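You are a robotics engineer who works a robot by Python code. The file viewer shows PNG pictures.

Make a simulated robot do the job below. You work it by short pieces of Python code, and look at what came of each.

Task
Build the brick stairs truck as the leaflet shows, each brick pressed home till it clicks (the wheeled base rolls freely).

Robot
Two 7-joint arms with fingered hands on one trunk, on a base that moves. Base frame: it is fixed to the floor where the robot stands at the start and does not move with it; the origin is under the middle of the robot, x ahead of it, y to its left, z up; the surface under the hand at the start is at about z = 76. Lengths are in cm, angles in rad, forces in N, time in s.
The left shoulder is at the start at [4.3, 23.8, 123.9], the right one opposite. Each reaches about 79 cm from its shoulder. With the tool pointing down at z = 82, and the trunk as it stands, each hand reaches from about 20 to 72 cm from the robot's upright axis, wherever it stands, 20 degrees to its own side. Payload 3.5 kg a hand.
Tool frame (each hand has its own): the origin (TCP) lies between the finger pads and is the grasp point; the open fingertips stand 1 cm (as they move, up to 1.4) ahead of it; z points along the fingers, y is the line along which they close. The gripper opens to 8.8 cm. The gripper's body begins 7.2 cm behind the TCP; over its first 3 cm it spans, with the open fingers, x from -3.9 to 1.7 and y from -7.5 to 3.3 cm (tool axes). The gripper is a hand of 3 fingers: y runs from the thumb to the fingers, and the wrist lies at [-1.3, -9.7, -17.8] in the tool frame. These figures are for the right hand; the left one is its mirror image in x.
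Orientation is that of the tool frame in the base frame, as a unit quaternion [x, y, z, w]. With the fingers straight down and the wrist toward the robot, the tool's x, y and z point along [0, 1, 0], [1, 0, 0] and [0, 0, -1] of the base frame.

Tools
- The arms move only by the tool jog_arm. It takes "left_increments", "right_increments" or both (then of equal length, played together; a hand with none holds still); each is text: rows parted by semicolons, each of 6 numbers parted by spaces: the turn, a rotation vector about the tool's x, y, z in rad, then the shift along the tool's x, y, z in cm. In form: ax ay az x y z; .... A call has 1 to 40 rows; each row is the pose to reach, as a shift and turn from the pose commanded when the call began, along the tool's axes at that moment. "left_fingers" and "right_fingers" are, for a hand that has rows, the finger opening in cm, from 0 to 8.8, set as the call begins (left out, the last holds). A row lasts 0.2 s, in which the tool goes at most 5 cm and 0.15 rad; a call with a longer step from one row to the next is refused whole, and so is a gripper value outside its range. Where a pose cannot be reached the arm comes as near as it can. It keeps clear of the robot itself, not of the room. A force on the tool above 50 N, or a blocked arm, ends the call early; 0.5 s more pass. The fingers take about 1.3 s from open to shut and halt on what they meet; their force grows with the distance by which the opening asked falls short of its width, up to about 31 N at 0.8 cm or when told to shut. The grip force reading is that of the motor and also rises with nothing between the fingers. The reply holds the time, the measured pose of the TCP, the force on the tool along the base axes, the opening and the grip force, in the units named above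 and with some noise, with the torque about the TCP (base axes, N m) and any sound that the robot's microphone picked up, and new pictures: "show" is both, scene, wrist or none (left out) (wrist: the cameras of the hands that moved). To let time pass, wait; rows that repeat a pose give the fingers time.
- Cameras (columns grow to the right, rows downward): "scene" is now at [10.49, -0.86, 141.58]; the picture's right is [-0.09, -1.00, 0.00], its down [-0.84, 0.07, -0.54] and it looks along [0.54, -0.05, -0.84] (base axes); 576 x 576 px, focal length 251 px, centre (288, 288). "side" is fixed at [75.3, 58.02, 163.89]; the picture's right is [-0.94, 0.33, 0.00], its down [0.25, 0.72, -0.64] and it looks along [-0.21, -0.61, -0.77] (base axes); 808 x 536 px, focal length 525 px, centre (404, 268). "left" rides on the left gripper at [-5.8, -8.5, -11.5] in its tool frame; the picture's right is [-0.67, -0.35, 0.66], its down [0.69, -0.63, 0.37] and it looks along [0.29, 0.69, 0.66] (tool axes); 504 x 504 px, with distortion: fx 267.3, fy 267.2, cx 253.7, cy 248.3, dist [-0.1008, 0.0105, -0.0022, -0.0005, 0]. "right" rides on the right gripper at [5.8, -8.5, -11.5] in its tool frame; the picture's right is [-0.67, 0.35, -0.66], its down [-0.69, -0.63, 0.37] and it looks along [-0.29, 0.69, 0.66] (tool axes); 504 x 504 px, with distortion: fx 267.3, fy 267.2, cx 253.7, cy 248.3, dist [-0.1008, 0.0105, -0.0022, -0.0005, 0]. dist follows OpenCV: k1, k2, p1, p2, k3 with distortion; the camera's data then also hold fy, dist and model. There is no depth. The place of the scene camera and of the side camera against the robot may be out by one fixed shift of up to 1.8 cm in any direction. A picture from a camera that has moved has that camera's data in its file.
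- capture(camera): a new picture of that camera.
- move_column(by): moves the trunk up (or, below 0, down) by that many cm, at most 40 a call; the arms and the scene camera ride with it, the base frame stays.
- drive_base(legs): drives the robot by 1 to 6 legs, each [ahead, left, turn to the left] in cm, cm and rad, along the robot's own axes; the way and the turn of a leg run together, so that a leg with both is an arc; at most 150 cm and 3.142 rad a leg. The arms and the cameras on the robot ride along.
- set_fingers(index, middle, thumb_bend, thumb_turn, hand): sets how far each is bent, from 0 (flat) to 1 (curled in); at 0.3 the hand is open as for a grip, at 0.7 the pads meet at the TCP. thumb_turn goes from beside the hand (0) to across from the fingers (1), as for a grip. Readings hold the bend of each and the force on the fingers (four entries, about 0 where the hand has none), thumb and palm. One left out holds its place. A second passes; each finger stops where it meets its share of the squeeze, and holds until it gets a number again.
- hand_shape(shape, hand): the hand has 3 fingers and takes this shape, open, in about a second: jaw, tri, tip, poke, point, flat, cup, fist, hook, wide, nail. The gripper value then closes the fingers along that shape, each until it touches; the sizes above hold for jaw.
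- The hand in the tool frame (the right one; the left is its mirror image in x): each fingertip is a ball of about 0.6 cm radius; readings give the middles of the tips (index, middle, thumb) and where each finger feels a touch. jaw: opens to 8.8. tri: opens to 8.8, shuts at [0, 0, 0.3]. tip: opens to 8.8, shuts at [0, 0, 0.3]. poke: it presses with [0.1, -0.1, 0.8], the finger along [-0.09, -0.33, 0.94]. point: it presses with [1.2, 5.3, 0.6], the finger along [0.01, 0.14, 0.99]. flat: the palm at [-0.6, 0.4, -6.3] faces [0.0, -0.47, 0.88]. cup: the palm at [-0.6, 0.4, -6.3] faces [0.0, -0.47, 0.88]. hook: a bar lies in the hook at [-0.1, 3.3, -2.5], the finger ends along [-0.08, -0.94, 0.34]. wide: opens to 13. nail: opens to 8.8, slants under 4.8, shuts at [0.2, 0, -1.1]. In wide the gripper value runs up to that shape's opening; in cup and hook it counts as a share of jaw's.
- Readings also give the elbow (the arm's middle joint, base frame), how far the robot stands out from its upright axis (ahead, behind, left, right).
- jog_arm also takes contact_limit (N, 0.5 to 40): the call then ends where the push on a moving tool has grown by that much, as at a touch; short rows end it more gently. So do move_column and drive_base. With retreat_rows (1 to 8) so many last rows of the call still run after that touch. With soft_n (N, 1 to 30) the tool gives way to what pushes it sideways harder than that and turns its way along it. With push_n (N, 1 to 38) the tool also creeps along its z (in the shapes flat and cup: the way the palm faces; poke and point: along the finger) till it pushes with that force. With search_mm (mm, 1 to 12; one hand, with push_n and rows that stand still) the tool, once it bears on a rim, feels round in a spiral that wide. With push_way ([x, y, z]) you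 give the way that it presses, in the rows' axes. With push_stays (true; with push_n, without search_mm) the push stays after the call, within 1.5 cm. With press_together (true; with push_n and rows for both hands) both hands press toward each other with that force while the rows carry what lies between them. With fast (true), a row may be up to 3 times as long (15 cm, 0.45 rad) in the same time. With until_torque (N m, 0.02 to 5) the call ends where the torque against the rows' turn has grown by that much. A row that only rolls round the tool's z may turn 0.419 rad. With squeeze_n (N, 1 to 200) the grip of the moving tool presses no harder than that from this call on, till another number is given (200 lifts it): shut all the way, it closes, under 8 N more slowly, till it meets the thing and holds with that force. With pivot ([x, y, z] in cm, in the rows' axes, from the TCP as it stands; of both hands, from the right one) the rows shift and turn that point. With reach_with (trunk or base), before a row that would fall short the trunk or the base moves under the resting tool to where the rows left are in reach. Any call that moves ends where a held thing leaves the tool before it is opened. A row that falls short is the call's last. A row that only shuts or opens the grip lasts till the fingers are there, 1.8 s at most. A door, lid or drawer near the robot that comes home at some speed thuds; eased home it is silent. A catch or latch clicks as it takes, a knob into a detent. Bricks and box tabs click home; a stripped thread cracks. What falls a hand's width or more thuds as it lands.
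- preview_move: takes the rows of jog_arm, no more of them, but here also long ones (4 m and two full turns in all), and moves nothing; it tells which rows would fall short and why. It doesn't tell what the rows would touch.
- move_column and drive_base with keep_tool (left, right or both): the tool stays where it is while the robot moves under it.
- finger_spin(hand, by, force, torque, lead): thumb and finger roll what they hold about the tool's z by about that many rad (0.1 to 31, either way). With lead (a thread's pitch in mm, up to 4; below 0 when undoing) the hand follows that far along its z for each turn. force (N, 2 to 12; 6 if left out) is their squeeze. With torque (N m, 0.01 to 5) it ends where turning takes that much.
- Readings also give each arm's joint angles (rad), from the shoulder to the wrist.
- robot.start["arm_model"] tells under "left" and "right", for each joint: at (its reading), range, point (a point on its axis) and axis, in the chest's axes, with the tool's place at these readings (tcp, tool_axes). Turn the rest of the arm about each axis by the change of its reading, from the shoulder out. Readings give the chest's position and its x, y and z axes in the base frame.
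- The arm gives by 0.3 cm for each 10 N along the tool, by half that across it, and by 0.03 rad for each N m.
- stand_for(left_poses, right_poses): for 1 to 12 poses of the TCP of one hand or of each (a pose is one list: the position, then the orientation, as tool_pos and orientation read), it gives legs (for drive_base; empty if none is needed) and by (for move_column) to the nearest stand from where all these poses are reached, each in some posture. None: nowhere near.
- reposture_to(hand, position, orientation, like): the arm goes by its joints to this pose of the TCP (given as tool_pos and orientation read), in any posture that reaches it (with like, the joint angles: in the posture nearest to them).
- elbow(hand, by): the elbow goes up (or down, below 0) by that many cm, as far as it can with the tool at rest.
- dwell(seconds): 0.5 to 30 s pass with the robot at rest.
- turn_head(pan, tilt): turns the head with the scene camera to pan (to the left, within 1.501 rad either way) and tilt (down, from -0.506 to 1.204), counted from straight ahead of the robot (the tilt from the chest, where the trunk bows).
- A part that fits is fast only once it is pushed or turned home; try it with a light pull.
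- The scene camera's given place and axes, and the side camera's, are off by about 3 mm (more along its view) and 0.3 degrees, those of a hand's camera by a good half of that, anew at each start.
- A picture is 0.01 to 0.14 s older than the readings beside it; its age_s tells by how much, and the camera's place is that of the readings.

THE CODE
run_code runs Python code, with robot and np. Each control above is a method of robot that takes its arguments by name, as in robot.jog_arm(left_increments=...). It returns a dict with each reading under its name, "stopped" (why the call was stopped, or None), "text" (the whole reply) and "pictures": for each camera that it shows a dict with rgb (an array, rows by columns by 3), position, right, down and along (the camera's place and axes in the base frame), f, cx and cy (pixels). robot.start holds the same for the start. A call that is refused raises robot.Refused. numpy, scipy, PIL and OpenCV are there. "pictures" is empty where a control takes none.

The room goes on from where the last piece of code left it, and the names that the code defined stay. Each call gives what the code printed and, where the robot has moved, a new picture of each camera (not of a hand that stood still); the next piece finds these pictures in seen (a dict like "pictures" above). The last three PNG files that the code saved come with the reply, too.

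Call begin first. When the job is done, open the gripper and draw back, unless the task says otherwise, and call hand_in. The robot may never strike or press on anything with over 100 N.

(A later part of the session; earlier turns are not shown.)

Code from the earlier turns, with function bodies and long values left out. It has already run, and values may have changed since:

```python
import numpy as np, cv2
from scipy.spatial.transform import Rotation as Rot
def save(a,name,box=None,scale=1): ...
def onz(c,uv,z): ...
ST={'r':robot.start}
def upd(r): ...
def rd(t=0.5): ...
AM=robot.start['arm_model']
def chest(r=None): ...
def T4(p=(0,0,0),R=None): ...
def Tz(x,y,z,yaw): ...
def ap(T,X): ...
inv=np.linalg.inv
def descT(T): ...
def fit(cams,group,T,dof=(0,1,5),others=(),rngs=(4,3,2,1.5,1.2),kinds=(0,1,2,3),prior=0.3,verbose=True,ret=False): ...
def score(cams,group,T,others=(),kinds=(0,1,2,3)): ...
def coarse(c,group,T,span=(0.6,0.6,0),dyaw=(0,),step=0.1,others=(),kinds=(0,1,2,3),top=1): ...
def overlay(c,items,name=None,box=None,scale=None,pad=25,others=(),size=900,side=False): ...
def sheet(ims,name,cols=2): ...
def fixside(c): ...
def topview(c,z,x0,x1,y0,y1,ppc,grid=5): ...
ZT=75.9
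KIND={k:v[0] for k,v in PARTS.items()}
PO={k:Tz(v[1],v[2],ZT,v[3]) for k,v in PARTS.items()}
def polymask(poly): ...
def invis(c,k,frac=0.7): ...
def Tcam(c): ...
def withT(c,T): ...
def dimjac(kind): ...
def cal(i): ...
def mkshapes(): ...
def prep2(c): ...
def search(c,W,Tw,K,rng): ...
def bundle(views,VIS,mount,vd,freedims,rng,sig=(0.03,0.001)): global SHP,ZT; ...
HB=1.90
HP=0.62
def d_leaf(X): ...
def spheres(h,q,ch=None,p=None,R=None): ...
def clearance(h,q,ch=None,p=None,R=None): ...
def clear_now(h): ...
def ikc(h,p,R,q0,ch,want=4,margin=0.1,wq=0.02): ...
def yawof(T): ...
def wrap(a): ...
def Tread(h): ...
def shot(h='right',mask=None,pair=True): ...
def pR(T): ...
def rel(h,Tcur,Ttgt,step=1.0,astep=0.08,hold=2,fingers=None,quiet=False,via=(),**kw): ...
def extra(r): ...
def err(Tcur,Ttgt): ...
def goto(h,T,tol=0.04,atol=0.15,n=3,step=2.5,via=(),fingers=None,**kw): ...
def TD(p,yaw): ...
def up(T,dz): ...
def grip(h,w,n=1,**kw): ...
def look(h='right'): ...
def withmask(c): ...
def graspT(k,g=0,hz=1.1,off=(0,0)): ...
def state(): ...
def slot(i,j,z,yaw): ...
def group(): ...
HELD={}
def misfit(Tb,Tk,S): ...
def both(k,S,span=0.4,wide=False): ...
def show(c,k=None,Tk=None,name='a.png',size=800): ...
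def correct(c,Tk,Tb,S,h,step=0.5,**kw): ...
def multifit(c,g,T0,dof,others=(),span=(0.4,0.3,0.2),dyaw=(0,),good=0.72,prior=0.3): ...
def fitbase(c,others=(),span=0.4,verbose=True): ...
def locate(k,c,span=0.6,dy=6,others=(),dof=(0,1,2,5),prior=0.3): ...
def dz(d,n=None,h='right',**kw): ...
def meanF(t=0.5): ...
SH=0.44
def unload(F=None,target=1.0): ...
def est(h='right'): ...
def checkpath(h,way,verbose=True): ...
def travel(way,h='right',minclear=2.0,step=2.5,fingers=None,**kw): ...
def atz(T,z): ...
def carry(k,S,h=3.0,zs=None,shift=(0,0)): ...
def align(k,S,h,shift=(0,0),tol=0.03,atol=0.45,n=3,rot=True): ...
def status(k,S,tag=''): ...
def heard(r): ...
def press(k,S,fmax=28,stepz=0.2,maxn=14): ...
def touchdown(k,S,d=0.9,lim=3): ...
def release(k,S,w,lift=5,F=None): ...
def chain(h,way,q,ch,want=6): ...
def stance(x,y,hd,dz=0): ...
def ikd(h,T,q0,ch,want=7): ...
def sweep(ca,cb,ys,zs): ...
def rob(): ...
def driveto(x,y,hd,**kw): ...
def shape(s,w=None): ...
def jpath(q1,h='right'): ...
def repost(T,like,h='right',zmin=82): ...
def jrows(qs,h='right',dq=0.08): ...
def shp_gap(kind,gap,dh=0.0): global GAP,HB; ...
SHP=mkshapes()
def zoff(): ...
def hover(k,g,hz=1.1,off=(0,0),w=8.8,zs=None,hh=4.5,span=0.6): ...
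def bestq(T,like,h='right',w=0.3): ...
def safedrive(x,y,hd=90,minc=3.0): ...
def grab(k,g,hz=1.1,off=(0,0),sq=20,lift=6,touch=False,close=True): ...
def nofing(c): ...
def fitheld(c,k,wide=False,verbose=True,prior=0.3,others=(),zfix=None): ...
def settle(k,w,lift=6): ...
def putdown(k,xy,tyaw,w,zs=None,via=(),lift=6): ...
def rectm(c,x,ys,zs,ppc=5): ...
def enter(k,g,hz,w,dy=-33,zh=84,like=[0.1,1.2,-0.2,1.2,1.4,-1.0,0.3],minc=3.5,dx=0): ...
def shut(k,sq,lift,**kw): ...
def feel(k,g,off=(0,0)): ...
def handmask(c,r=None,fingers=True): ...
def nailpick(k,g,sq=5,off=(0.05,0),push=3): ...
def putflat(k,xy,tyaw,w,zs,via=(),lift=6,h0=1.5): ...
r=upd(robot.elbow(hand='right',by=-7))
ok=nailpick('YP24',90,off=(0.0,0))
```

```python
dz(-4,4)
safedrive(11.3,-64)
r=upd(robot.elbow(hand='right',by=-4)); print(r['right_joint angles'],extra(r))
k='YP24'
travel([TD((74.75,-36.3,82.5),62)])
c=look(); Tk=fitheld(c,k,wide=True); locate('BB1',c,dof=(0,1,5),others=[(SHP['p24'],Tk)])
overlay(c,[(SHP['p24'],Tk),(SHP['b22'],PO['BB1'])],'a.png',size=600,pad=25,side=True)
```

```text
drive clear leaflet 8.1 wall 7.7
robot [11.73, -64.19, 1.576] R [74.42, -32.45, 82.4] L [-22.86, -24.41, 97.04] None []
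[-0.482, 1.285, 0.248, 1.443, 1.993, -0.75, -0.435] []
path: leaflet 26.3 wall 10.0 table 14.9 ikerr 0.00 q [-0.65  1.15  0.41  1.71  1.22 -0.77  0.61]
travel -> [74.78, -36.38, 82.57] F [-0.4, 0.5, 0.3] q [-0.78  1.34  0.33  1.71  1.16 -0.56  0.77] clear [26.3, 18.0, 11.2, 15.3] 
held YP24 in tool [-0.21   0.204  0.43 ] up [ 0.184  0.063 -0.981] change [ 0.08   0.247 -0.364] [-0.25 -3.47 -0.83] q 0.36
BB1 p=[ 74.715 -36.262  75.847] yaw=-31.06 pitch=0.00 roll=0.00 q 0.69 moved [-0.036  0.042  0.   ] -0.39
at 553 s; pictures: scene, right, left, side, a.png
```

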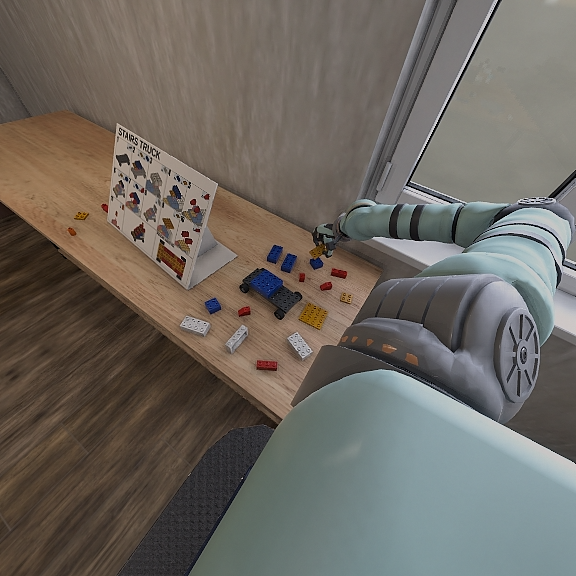

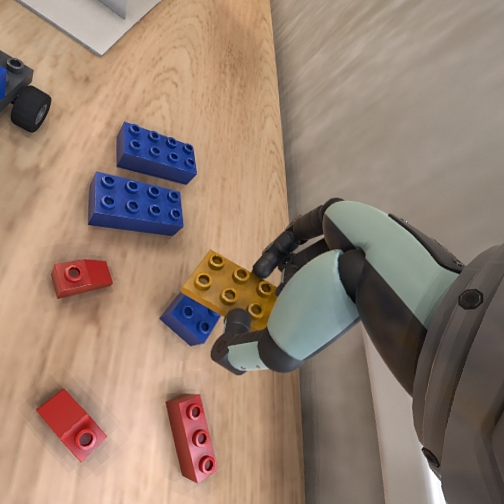

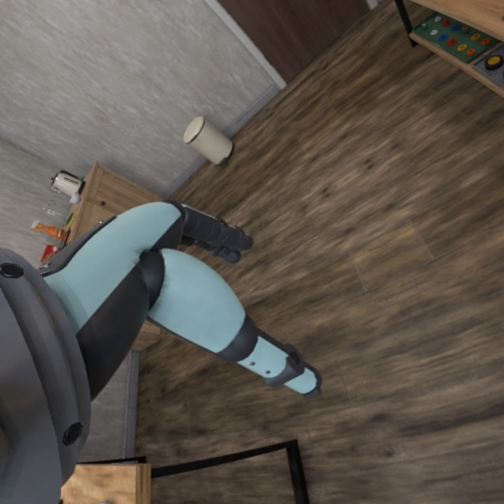

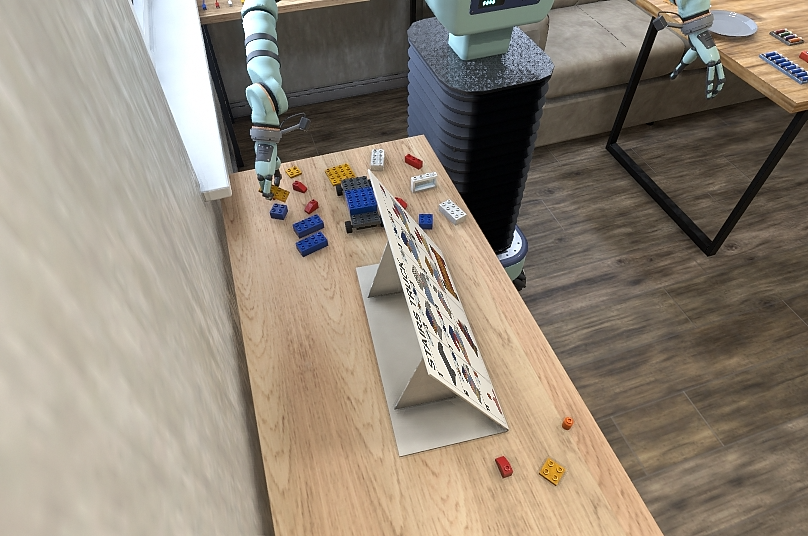

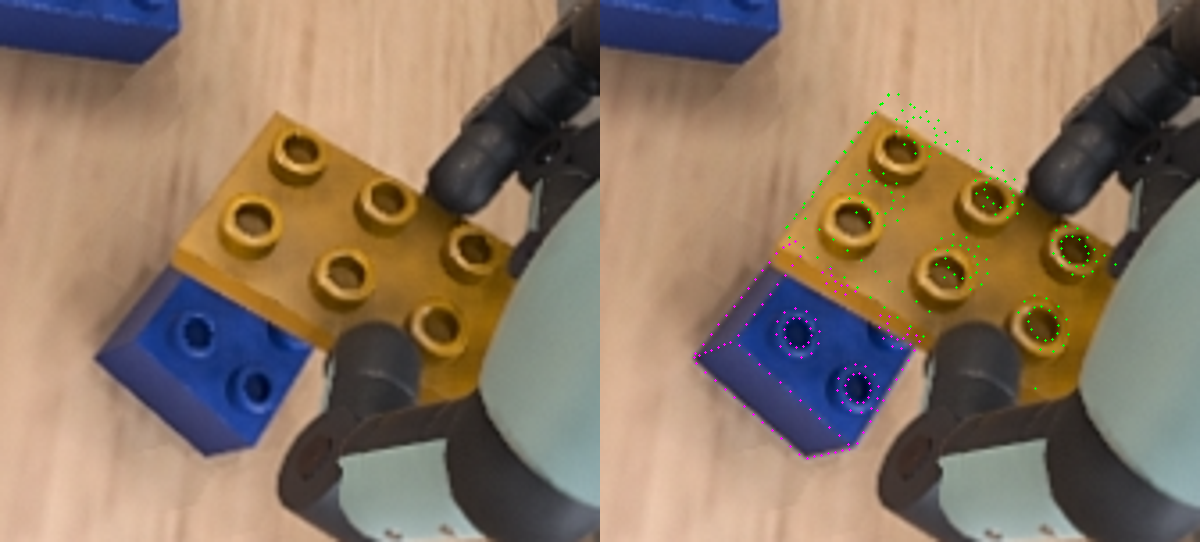

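```python
lib20=r'''
def fitswing(c,k,zp=-0.6,angs=range(-24,25,4),others=()):
    cc=nofing(c); sh=SHP[KIND[k]]; best=None
    for a in angs:
        H=T4((0,0,zp))@T4(R=Rot.from_euler('y',a,degrees=True))@T4((0,0,-zp))@HELD[k]
        T=coarse(cc,sh,c['tool']@H,span=(0.2,0.2,0.1),others=others)
        T,q,_=fit(cc,sh,T,dof=range(6),rngs=(2.2,1.6,1.2),verbose=False,ret=True,others=others)
        if best is None or q>best[1]: best=(T,q)
    HELD[k]=inv(c['tool'])@best[0]
    return fitheld(c,k,others=others)
'''
open('lib20.py','w').write(lib20); exec(lib20)
HELD[k][:3,3]=[-0.1,-0.02,0.06]
Tk=fitswing(c,k)
H=HELD[k]; pin=ap(H,[0,0,HP]); 
yaw_in=wrap(yawof(c['tool']@H)-yawof(PO['BB1'])); print(pin,yaw_in)
Tt=T4(R=Rot.from_euler('z',-yaw_in,degrees=True))@T4(R=c['tool'][:3,:3]); Tt[:3,3]=PO['BB1'][:3,3]+[0,0,HB+SH+1.6]-Tt[:3,:3]@[pin[0],pin[1],0]
rel('right',c['tool'],Tt,step=0.6,via=[atz(Tt,c['tool'][2,3]-0.3)],contact_limit=2)
c=look(); Tk=fitswing(c,k,angs=(-4,0,4,8))
r=dz(2.0,25,contact_limit=1.8); meanF()
c=look(); Tk=fitswing(c,k,angs=range(-28,29,4)); print(descT(inv(PO['BB1'])@Tk))
overlay(c,[(SHP['p24'],Tk),(SHP['b22'],PO['BB1'])],'a.png',size=600,pad=25,side=True)
```

```text
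held YP24 in tool [-0.249 -0.035  0.201] up [ 0.378 -0.005 -0.926] change [ 0.    -0.001  0.003] [ 0.   -0.01 -0.  ] q 0.80
[-0.015 -0.038 -0.372] 2.9178216201768237
right t 555.2 pos [74.72, -36.2, 79.76] z [-0.005  0.004 -1.   ] y [0.517 0.856 0.   ] F [0.4, 0.4, 0.6] M [-0.01, 0.0, 0.02] w 2.3 gf 5.1 stop None {}
held YP24 in tool [-0.132  0.051  0.292] up [ 0.137 -0.021 -0.99 ] change [-0.001 -0.001  0.002] [0.   0.02 0.01] q 0.77
  >> ["stopped in row 21 (right hand): the force on the tool changed by as much as was asked; the commanded pose now lies on the row's line, as far along as the tool got"]
  F [0.05, -0.2, 0.1] M [-0.02, -0.04, 0.01] fingers [14.0, 0.0, 0.0, 0.1, 3.3, 0.0] 
held YP24 in tool [-0.028  0.315  0.255] up [ 0.121 -0.028 -0.992] change [ 0.     0.001 -0.001] [-0.01  0.01  0.01] q 0.72
p=[0.123 0.363 2.147] yaw=5.41 pitch=-6.82 roll=1.02
at 561 s; pictures: scene, right, side, a.png
```

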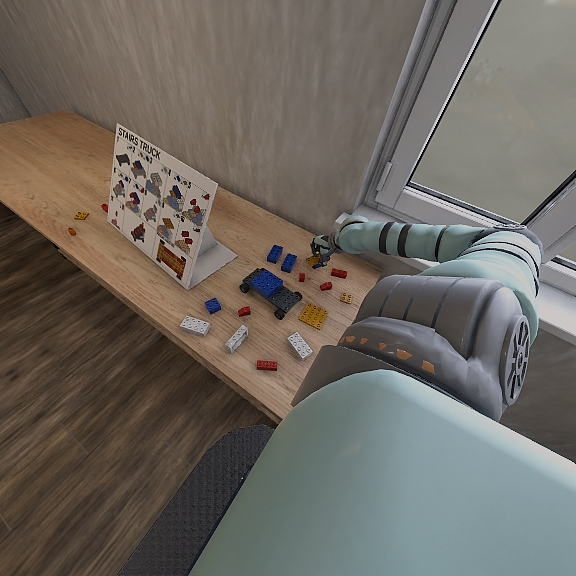

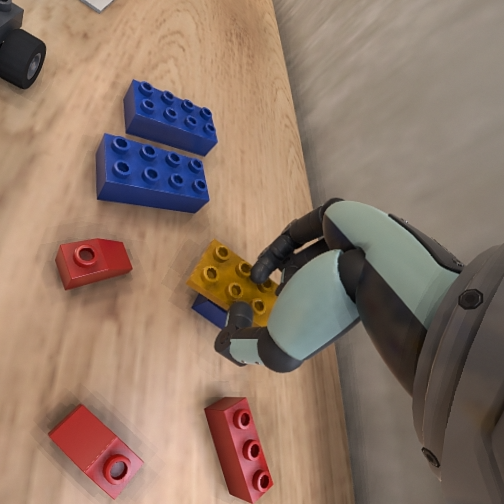

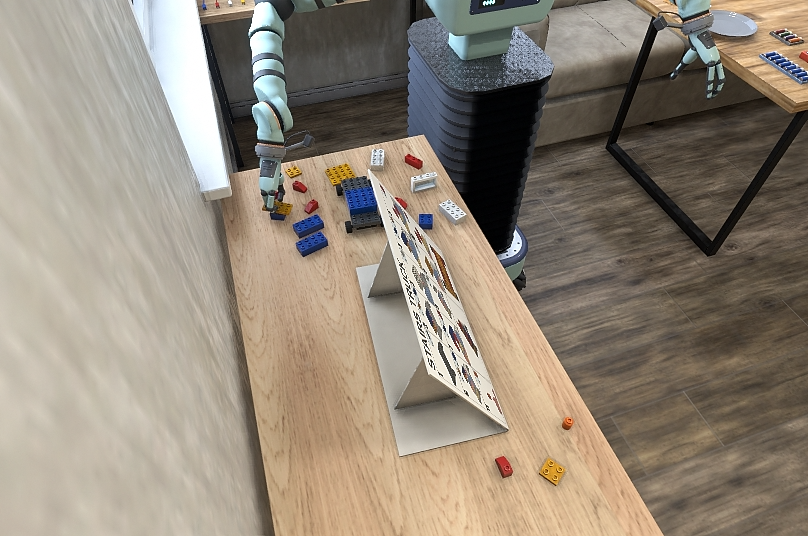

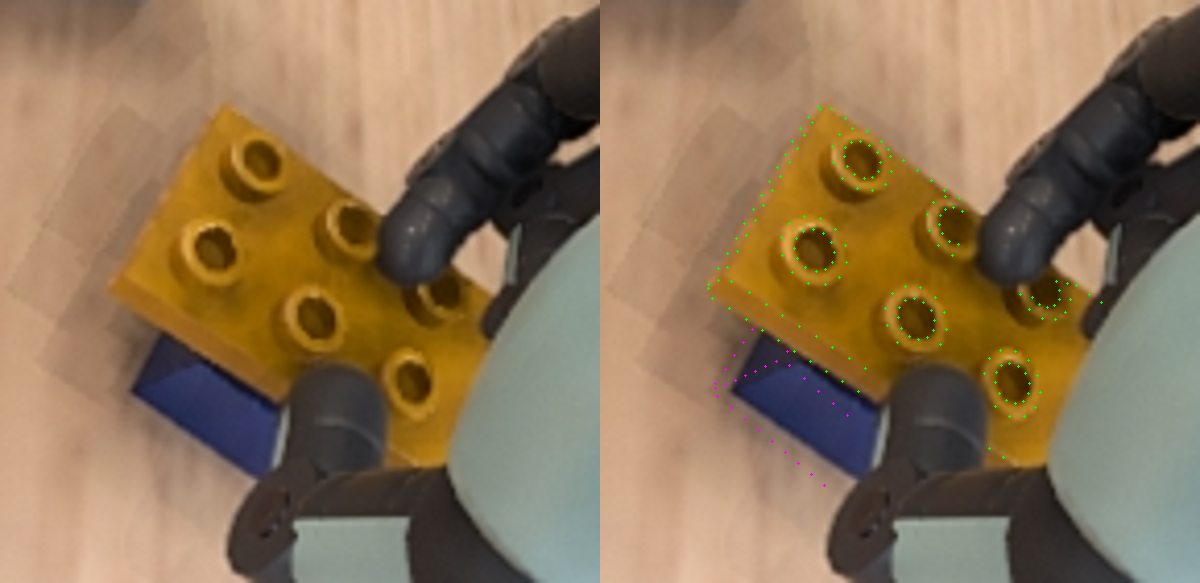

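```python
import inspect
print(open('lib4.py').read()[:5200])
c=look(); Tk0=c['tool']@HELD['YP24']; print(descT(Tk0), descT(PO['BB1']))
grip('right',4.3,2); r=rd(0.5); print(r['right_width'],r['right_finger forces'],r['right_fingertips'])
c1=look()
dz(-4.5,6); c=look()
save(c['rgb'],'a.png',scale=2)
save(c1['rgb'],'b.png',box=(150,130,350,330),scale=4)
```

```text
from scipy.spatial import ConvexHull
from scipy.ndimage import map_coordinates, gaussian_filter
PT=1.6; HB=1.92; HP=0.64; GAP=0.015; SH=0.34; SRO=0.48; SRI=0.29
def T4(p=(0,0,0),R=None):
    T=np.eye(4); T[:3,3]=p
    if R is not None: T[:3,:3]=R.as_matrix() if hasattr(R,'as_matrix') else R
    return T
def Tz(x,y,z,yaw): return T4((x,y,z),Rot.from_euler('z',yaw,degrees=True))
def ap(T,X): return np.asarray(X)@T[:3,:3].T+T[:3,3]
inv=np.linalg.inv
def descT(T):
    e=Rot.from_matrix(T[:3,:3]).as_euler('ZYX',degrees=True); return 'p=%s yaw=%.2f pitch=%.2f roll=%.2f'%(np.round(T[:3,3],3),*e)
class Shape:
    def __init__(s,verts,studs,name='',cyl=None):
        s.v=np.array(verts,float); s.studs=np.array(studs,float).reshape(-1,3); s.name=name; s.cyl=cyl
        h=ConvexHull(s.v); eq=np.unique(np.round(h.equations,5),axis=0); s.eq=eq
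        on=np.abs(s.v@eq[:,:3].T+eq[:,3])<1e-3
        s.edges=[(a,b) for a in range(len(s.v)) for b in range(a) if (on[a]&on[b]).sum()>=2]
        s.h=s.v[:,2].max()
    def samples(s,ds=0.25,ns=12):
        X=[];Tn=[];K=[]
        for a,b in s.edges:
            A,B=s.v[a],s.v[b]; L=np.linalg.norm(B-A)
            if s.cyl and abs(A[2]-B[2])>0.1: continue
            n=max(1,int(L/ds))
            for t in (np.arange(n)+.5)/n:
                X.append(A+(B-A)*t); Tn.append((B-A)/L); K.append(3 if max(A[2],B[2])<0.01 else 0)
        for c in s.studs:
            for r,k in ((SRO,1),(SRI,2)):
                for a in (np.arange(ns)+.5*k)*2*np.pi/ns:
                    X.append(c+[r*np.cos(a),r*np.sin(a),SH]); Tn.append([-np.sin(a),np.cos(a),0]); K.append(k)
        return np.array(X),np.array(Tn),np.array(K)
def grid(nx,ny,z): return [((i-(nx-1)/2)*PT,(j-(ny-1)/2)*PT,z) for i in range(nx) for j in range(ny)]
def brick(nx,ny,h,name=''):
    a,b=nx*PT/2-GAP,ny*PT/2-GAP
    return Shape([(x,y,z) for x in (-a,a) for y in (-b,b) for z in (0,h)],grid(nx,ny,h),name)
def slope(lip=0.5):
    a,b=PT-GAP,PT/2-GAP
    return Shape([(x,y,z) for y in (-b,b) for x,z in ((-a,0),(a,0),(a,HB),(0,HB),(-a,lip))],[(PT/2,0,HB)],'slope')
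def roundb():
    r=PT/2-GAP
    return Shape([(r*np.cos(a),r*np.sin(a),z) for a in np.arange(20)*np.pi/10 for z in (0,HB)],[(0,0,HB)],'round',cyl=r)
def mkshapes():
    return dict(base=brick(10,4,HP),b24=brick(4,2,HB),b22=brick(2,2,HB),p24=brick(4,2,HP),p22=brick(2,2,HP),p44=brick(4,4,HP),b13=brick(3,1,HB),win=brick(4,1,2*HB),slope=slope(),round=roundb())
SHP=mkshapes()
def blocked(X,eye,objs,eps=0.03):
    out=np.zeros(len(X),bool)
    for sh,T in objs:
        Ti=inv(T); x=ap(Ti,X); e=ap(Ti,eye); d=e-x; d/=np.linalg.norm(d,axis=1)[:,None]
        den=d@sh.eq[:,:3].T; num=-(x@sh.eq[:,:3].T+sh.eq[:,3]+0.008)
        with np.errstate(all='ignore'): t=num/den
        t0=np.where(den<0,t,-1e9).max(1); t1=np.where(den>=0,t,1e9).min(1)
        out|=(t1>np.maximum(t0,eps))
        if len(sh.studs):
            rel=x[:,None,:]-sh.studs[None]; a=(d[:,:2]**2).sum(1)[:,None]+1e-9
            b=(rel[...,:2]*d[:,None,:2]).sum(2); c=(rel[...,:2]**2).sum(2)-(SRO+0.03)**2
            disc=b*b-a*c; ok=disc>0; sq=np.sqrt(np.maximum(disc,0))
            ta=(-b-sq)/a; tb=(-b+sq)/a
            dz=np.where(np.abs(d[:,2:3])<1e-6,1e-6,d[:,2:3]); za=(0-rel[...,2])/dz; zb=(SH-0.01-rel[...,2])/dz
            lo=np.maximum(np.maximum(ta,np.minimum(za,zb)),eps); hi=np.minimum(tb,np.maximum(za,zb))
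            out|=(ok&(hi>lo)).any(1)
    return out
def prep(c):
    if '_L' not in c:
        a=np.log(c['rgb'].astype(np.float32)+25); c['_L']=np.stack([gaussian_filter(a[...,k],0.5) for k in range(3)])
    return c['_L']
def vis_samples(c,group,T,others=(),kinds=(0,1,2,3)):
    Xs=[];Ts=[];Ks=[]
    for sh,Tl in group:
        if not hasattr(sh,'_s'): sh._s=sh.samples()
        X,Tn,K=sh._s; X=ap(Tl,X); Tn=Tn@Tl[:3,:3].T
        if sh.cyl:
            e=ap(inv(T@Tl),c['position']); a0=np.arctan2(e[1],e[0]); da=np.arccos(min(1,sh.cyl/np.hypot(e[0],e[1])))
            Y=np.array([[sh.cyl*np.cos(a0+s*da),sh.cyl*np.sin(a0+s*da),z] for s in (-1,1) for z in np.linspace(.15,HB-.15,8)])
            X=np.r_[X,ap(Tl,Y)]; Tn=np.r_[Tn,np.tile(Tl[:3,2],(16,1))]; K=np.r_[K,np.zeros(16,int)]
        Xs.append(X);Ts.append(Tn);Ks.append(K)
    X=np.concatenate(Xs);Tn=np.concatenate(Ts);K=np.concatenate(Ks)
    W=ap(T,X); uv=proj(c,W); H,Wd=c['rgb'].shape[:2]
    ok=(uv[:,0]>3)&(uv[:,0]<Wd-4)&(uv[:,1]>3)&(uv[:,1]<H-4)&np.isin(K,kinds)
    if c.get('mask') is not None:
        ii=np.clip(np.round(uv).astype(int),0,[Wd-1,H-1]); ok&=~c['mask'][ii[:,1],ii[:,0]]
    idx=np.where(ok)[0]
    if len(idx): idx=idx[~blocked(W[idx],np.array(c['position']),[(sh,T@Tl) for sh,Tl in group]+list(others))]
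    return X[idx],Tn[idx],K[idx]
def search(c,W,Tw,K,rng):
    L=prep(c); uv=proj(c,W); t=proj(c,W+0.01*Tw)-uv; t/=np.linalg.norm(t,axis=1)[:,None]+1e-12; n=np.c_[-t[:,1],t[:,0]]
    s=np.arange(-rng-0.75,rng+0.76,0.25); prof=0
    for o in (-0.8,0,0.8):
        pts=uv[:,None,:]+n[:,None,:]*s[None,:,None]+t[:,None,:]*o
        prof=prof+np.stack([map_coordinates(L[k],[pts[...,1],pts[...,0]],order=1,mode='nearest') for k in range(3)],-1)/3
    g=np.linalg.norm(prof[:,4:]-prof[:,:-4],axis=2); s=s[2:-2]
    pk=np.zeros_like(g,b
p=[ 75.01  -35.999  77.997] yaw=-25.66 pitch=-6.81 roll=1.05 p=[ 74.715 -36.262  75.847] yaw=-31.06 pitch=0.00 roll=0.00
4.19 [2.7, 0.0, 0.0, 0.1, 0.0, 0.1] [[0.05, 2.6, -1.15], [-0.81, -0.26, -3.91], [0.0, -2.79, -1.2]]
at 566 s; pictures: scene, right, side, a.png, b.png
```

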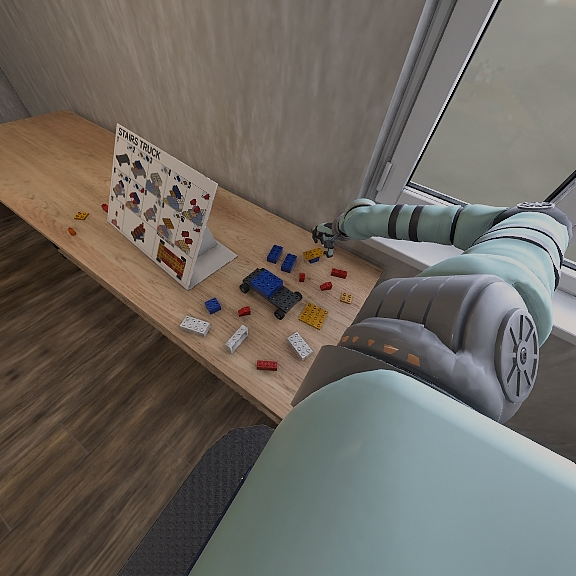

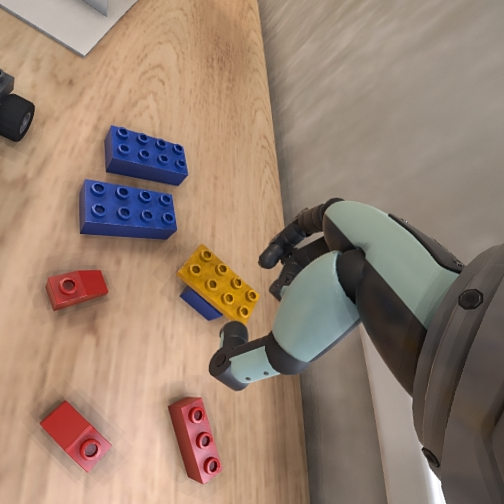

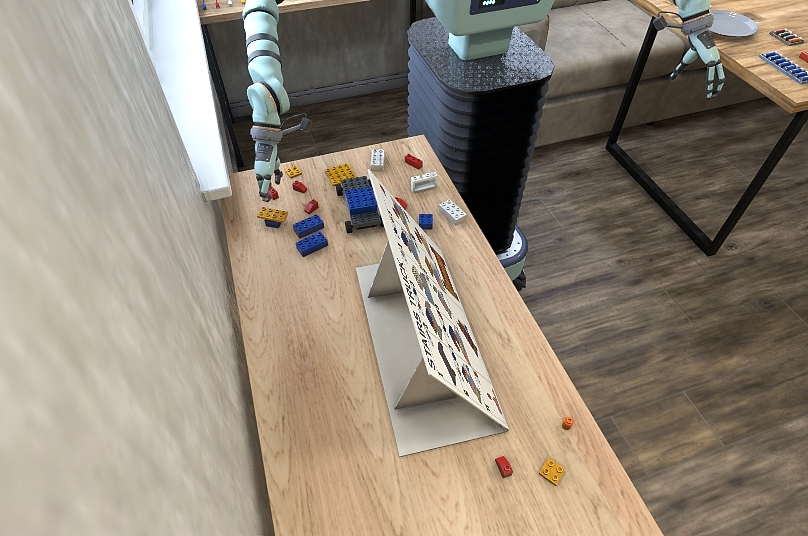

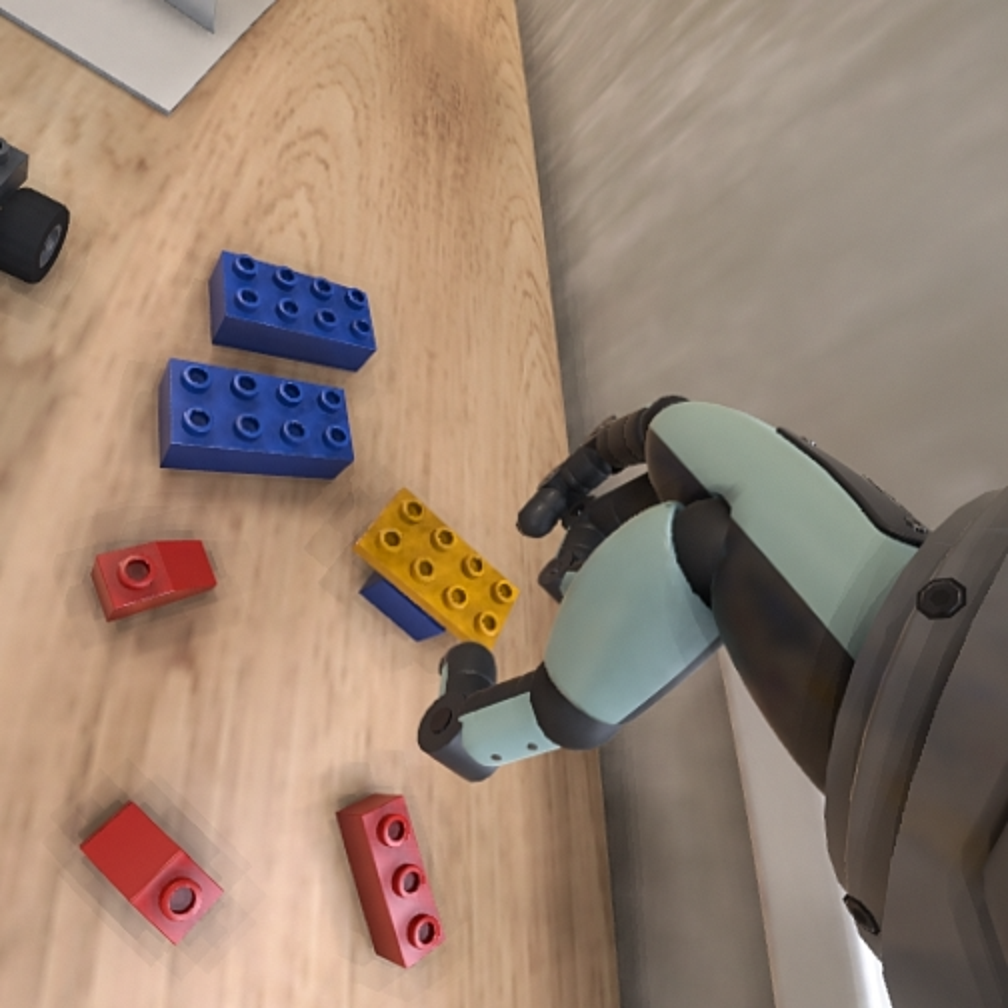

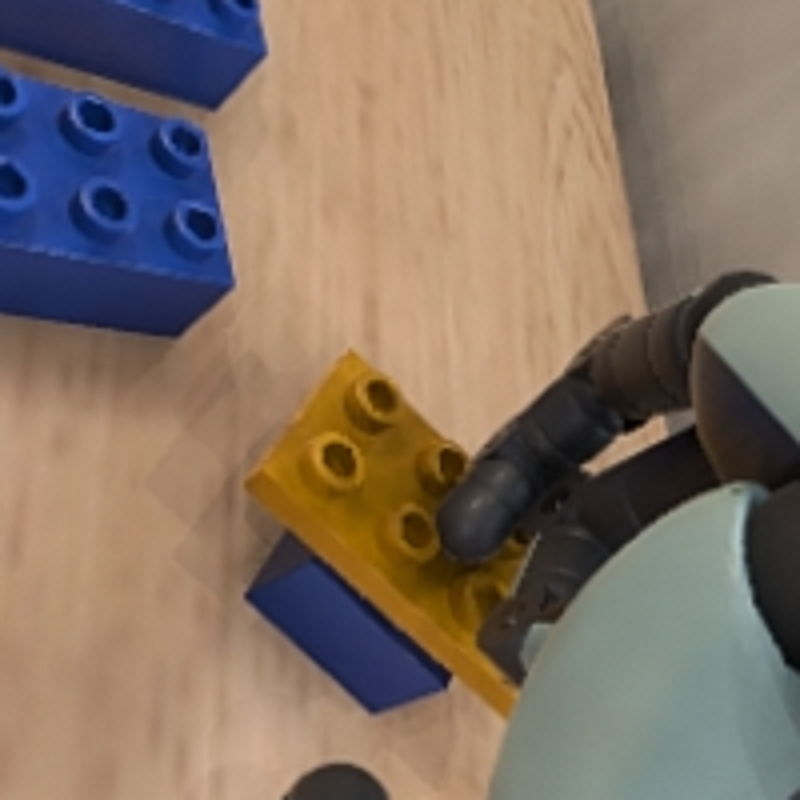

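```python
c=look()
best=None
for dy in (-8,-4,0,4):
    T0=Tz(75.1,-35.8,ZT+2.3,-25+dy)
    T=coarse(c,SHP['p24'],T0,span=(0.9,0.9,0.2),dyaw=(-2,0,2),step=0.1)
    T,q,_=fit(c,SHP['p24'],T,dof=range(6),rngs=(2.2,1.6,1.2,1.2),verbose=False,ret=True)
    print(descT(T),q)
    if best is None or q>best[1]: best=(T,q)
TY=best[0]
locate('BB1',c,span=0.9,dy=8,others=[(SHP['p24'],TY)],dof=(0,1,5))
overlay(c,[(SHP['p24'],TY),(SHP['b22'],PO['BB1'])],'a.png',size=700,side=True)
print(inv(PO['BB1'])@TY)
```

```text
p=[ 75.594 -35.38   77.993] yaw=-31.84 pitch=-3.77 roll=-3.35 0.3757437941750167
p=[ 75.571 -35.351  78.027] yaw=-31.18 pitch=-2.82 roll=1.14 0.45654166546289315
p=[ 75.533 -35.375  78.085] yaw=-30.60 pitch=-2.01 roll=0.89 0.45969276894635336
p=[ 75.916 -35.205  77.767] yaw=-22.82 pitch=-2.83 roll=-1.85 0.2767012231718199
BB1 p=[ 75.628 -36.178  75.847] yaw=-26.61 pitch=0.00 roll=0.00 q 0.02 moved [0.913 0.084 0.   ] 4.45
[[ 0.997  0.069 -0.036 -0.444]
 [-0.07   0.997 -0.013  0.675]
 [ 0.035  0.016  0.999  2.238]
 [ 0.     0.     0.     1.   ]]
at 566 s; pictures: a.png
```

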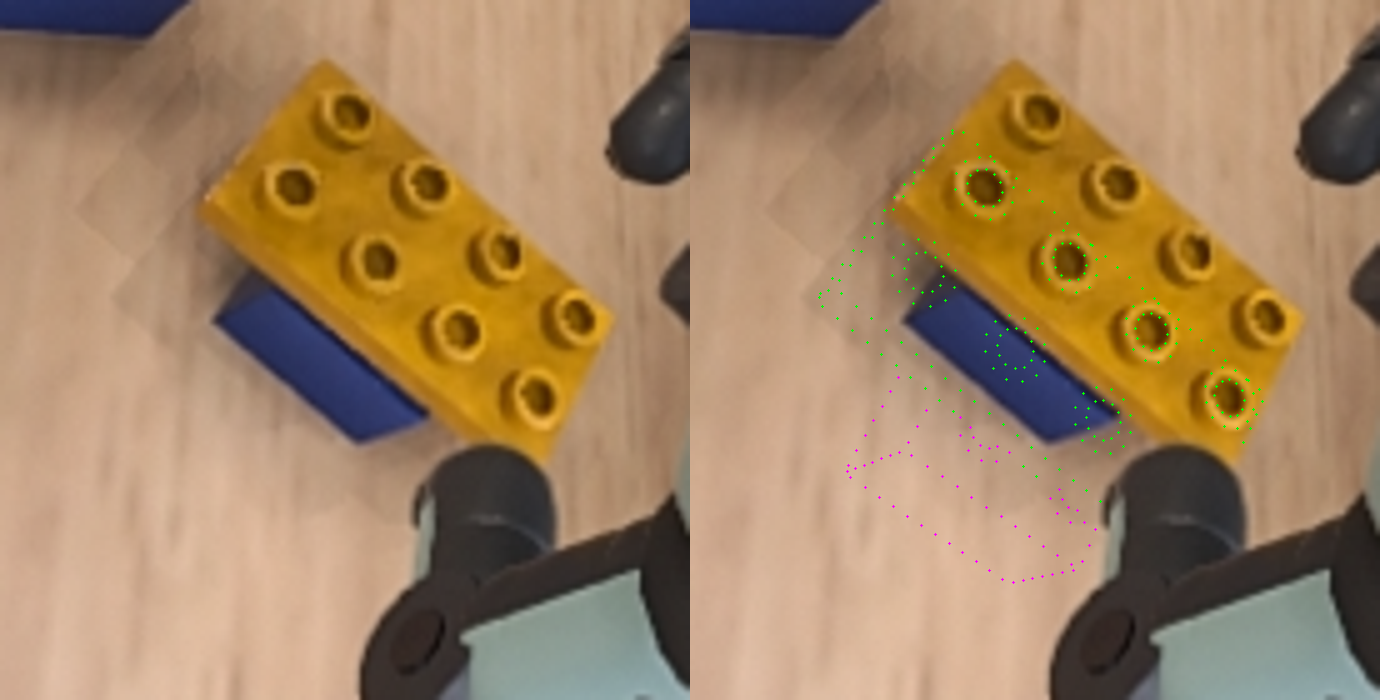

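```python
T0=TY@T4((0,1.6,0))
T=coarse(c,SHP['p24'],T0,span=(0.3,0.3,0.2),dyaw=(-2,0,2),step=0.1)
TY,q,_=fit(c,SHP['p24'],T,dof=range(6),rngs=(2.2,1.6,1.2,1.2),verbose=False,ret=True); print(descT(TY),q)
PO['BB1']=Tz(TY[0,3],TY[1,3],ZT,-31)
locate('BB1',c,span=0.9,dy=8,others=[(SHP['p24'],TY)],dof=(0,1,5))
overlay(c,[(SHP['p24'],TY),(SHP['b22'],PO['BB1'])],'a.png',size=700,side=True)
print(inv(PO['BB1'])@TY); PO['YP24']=TY
print(ST['r']['right_joint angles'], ST['r']['right_tool_pos'])
```

```text
p=[ 76.434 -33.943  78.041] yaw=-31.21 pitch=-2.72 roll=2.52 0.8649680806938929
BB1 p=[ 76.414 -33.953  75.847] yaw=-30.73 pitch=0.00 roll=0.00 q 0.83 moved [-0.021 -0.01   0.   ] 0.27
[[ 0.999  0.006 -0.048  0.013]
 [-0.008  0.999 -0.044  0.019]
 [ 0.047  0.044  0.998  2.193]
 [ 0.     0.     0.     1.   ]]
[-0.761, 1.316, 0.342, 1.724, 1.122, -0.616, 0.853] [74.77, -36.17, 82.81]
at 566 s; pictures: a.png
```

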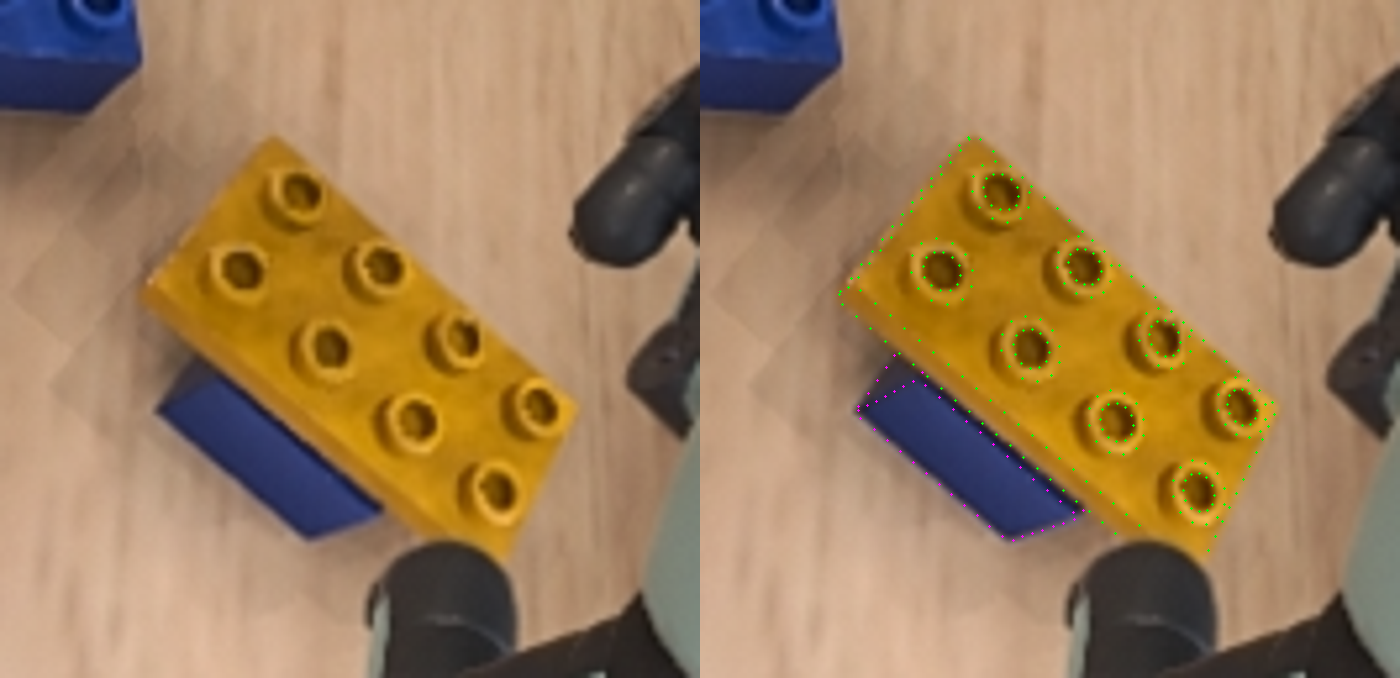

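```python
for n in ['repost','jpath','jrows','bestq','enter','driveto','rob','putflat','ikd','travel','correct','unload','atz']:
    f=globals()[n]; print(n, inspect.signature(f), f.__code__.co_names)
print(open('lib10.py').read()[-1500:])
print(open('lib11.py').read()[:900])
SY=slot(0.5,1.5,0,90)
G1=TD(TY[:3,3]+[0,0,0.6],yawof(TY)); G2=TD((PO['base']@SY)[:3,3]+[0,0,0.7],yawof(PO['base']@SY))
print(descT(PO['base']@SY))
for st in [(11.7,-64.2,90,-6),(11.5,-40,90,-6),(11.5,-20,90,-6),(7,-11,0,-8),(7,-15,0,-8)]:
    ch=stance(*st) if st[1]!=-64.2 else chest()
    for G in (G1,G2):
        q,e,a,b=ikc('right',*pR(G),ST['r']['right_joint angles'],ch); print(st,q.round(2),round(e,2),round(a,1),round(b,1))
```

```text
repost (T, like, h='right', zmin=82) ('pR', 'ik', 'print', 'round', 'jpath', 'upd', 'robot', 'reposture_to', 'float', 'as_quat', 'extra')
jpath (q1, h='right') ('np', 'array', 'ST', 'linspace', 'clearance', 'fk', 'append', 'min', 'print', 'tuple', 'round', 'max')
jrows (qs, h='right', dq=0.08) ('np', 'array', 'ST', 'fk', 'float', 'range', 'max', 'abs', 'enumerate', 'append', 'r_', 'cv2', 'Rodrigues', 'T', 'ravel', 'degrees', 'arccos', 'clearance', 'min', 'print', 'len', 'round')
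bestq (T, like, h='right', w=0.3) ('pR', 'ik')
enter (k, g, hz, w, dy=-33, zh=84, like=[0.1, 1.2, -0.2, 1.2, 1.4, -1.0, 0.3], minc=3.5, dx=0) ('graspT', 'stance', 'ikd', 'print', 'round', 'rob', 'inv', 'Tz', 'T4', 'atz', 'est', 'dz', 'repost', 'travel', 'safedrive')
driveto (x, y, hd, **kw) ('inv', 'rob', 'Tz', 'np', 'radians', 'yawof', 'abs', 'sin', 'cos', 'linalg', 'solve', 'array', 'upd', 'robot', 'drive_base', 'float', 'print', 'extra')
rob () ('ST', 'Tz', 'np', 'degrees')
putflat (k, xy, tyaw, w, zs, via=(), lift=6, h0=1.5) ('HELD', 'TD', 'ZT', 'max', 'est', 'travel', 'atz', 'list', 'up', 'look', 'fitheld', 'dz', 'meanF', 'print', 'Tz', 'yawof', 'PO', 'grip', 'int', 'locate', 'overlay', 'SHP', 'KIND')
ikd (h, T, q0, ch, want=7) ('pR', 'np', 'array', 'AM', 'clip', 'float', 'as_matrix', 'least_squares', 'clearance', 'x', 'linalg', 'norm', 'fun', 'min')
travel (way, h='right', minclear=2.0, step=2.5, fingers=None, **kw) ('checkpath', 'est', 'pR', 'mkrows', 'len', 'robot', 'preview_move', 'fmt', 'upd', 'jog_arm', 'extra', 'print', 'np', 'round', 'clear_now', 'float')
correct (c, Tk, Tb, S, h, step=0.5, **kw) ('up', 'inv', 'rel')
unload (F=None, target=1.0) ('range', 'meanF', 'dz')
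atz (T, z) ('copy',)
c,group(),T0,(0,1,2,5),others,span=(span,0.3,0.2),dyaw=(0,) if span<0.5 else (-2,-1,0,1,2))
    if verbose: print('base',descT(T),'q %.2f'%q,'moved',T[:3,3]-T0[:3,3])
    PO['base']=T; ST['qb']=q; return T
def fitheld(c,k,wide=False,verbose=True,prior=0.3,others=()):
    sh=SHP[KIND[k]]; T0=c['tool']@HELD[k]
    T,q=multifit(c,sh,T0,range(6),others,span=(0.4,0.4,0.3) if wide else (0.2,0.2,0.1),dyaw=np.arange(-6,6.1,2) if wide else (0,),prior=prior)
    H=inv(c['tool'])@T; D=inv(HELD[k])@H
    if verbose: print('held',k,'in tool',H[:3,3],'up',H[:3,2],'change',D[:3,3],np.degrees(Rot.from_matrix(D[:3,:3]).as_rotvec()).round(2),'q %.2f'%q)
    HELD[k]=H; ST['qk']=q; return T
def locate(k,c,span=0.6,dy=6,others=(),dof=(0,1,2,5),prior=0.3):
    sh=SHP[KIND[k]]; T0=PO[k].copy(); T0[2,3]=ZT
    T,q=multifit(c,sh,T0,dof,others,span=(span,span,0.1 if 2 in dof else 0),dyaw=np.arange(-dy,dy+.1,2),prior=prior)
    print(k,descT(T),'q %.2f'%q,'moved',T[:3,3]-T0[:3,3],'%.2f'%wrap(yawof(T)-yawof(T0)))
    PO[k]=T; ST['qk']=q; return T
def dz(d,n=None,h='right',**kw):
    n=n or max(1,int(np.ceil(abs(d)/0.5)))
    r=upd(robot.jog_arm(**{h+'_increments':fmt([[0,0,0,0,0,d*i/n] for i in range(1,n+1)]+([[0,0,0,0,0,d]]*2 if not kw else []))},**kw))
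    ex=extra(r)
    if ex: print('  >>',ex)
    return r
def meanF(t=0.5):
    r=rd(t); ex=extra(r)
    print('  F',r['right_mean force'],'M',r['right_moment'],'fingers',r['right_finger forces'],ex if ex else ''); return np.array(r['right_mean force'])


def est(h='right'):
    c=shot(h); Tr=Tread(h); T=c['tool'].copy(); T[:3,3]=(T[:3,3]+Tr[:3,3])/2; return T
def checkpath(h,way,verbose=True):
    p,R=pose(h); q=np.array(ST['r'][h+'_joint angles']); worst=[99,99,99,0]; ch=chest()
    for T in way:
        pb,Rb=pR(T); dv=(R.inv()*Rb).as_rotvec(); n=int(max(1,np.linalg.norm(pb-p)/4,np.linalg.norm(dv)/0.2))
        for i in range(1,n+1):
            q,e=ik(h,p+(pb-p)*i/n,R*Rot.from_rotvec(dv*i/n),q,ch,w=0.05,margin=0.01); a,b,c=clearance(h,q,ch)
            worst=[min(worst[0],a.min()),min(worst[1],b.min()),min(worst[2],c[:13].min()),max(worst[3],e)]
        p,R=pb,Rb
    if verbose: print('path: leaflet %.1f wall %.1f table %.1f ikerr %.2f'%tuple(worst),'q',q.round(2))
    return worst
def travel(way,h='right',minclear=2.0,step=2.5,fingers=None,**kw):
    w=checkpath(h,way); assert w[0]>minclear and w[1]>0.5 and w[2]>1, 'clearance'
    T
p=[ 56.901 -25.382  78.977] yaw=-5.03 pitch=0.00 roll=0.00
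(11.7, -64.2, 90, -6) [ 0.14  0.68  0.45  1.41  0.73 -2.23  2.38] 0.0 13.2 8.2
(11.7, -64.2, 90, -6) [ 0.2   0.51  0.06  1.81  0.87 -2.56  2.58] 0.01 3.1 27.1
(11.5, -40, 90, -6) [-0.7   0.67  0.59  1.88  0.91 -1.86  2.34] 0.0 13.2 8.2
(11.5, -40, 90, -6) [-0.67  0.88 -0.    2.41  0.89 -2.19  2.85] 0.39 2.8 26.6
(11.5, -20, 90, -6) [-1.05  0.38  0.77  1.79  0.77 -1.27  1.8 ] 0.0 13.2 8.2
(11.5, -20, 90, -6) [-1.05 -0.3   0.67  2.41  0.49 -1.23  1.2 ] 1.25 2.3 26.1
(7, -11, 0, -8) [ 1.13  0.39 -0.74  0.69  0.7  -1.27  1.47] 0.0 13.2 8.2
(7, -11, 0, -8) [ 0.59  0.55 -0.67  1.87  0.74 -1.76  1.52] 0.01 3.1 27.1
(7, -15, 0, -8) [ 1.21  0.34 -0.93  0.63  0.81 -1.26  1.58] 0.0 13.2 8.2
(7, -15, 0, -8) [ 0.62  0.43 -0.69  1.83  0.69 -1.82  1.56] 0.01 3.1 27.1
at 566 s; pictures: none, as the robot has not moved
```

```python
print(np.round(AM['right']['range'],2))
print(descT(PO['S4']))
G=graspT('S4',-90,1.5)
for y in (-20,-12,-5,2):
  for x in (11.3,3):
    ch=stance(x,y,90,-6)
    for dzz in (0,8):
        q,e,a,b=ikc('right',*pR(up(G,dzz)),[0.2,0.5,0.06,1.8,0.87,-2.4,2.4],ch); print(x,y,dzz,q.round(2),round(e,2),round(a,1),round(b,1))
print('diag')
for st in [(0,20,45),(0,30,45),(-3,25,50),(0,35,40)]:
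    ch=stance(*st,-6)
    for T in (G,TD((40,45,77.7),135),TD((44,48,77.7),135)):
        q,e,a,b=ikc('right',*pR(T),[0.2,0.8,-0.3,1.7,0.9,-1.4,1.4],ch); print(st,q.round(2),round(e,2),round(a,1),round(b,1))
```

```text
[[-1.15  2.97]
 [-0.4   2.57]
 [-2.57  2.57]
 [ 0.03  2.51]
 [-2.86  2.86]
 [-2.86  2.86]
 [-3.    3.  ]]
p=[51.494 34.485 75.9  ] yaw=87.56 pitch=0.00 roll=0.00
11.3 -20 0 [ 0.71  0.44 -0.18  1.1   0.62 -2.16  2.44] 0.04 1.8 32.5
11.3 -20 8 [ 0.73  0.42 -0.04  1.3   0.76 -2.52  2.51] 0.01 3.4 32.5
3 -20 0 [ 0.72  0.59 -0.2   0.96  0.63 -1.93  2.26] 0.04 1.8 32.5
3 -20 8 [ 0.73  0.61 -0.05  1.18  0.75 -2.26  2.31] 0.01 3.4 32.5
11.3 -12 0 [ 0.43  0.23  0.11  1.53  0.38 -2.3   2.28] 0.04 1.8 32.5
11.3 -12 8 [ 0.5   0.27  0.14  1.7   0.71 -2.76  2.49] 0.01 3.4 32.5
3 -12 0 [ 0.41  0.6  -0.06  1.42  0.72 -2.18  2.36] 0.04 1.8 32.5
3 -12 8 [ 0.46  0.54  0.12  1.6   0.84 -2.54  2.39] 0.01 3.4 32.5
11.3 -5 0 [ 0.22  0.16  0.15  1.82  0.36 -2.37  2.23] 0.04 1.8 32.5
11.3 -5 8 [ 0.33  0.12  0.24  1.99  0.56 -2.76  2.3 ] 0.01 3.4 32.5
3 -5 0 [ 0.18  0.53  0.07  1.71  0.7  -2.28  2.35] 0.04 1.8 32.5
3 -5 8 [ 0.27  0.45  0.25  1.88  0.87 -2.69  2.39] 0.01 3.4 32.5
11.3 2 0 [ 0.01  0.14  0.13  2.05  0.38 -2.39  2.22] 0.04 1.8 32.5
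11.3 2 8 [ 0.15  0.04  0.27  2.24  0.52 -2.76  2.2 ] 0.01 3.4 32.5
3 2 0 [-0.03  0.49  0.15  1.94  0.7  -2.31  2.33] 0.04 1.8 32.5
3 2 8 [ 0.08  0.37  0.35  2.12  0.89 -2.74  2.33] 0.01 3.4 32.5
diag
(0, 20, 45) [ 0.39  0.51 -0.49  1.82  0.66 -2.1   2.11] 0.04 1.8 32.5
(0, 20, 45) [ 0.73  0.65 -0.78  1.49  1.78 -1.31 -0.6 ] 0.0 5.8 36.0
(0, 20, 45) [ 0.87  0.61 -0.83  1.23  1.9  -1.3  -0.75] 0.0 4.4 32.0
(0, 30, 45) [ 0.06  0.52 -0.24  2.06  0.54 -1.97  1.84] 0.04 1.8 32.5
(0, 30, 45) [ 0.51  0.92 -0.74  1.79  1.81 -1.23 -0.63] 0.0 5.9 36.0
(0, 30, 45) [ 0.59  0.81 -0.67  1.58  1.88 -1.36 -0.71] 0.0 4.2 32.0
(-3, 25, 50) [ 0.15  0.58 -0.24  1.95  0.61 -1.99  1.94] 0.04 1.8 32.5
(-3, 25, 50) [ 0.5   0.84 -0.59  1.64  1.83 -1.35 -0.65] 0.0 6.3 36.0
(-3, 25, 50) [ 0.73  0.88 -0.83  1.42  2.01 -1.22 -0.82] 0.0 4.7 32.0
(0, 35, 40) [ 0.05  0.64 -0.29  2.09  0.59 -1.89  1.83] 0.04 1.8 32.5
(0, 35, 40) [ 0.46  0.91 -0.7   1.83  1.84 -1.32 -0.68] 0.0 6.4 36.0
(0, 35, 40) [ 0.57  0.83 -0.68  1.62  1.91 -1.4  -0.75] 0.0 4.8 32.0
at 566 s; pictures: none, as the robot has not moved
```

```python
sd=robot.capture(camera='side')['pictures']['side']
for nm,uv,z in [('leg1',(712,255),0),('leg2',(608,149),0),('tabcorner',(808,108),75),('tabcorner2',(635,2),75),('sofa',(560,135),5),('sofa2',(700,115),5),('desk leg',(241,168),0),('desk2',(200,20),75),('desk3',(420,2),75)]:
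    print(nm,onz(sd,uv,z))
print(ST['r']['stands out'], descT(rob()))
print(descT(inv(rob())@est()))
```

```text
leg1 [-93.616 -36.645   0.   ]
leg2 [ -92.997 -112.424    0.   ]
tabcorner [-83.374 -31.842  75.   ]
tabcorner2 [ -77.615 -110.006   75.   ]
sofa [ -71.486 -124.966    5.   ]
sofa2 [-149.698 -116.186    5.   ]
desk leg [  83.943 -158.222    0.   ]
desk2 [  82.381 -149.741   75.   ]
desk3 [   0.775 -137.295   75.   ]
[46.4, 25.5, 54.3, 67.3] p=[ 11.73 -64.17   0.  ] yaw=90.30 pitch=0.00 roll=0.00
p=[ 27.686 -63.187  82.841] yaw=58.74 pitch=-0.31 roll=179.98
at 566 s; pictures: none, as the robot has not moved
```

```python
T0=est(); travel([atz(T0,95)])
shape('tri',8.8)
safedrive(-18,-50,90)
Tw=rob()@TD((46,-28,97),0)
q=bestq(Tw,[0.3,0.6,-0.4,1.9,0.8,-1.6,1.4]); print(q)
w=checkpath('right',[Tw])
print(ST['r']['right_joint angles'],ST['r']['right_elbow'])
```

```text
path: leaflet 24.5 wall 11.0 table 19.4 ikerr 0.00 q [-0.97  1.29  0.84  1.85  1.49 -0.95  0.75]
travel -> [74.81, -36.04, 94.91] F [-0.1, 1.1, 0.5] q [-0.9   1.24  0.84  1.87  1.48 -1.03  0.75] clear [24.7, 18.0, 10.9, 27.6] 
drive clear leaflet 6.4 wall 11.2
robot [-18.51, -50.19, 1.581] R [45.6, -22.06, 94.77] L [-52.24, -10.45, 97.0] None []
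(array([ 0.535,  1.009, -0.25 ,  2.212,  1.393, -1.923,  1.417]), np.float64(4.475218615972008e-09))
path: leaflet 8.5 wall 44.0 table 27.5 ikerr 0.00 q [-0.98  2.4   0.83  2.1   1.2  -0.8   1.7 ]
[-0.902, 1.239, 0.84, 1.871, 1.475, -1.03, 0.754] [33.51, -58.46, 115.58]
at 572 s; pictures: scene, right, left, side
```

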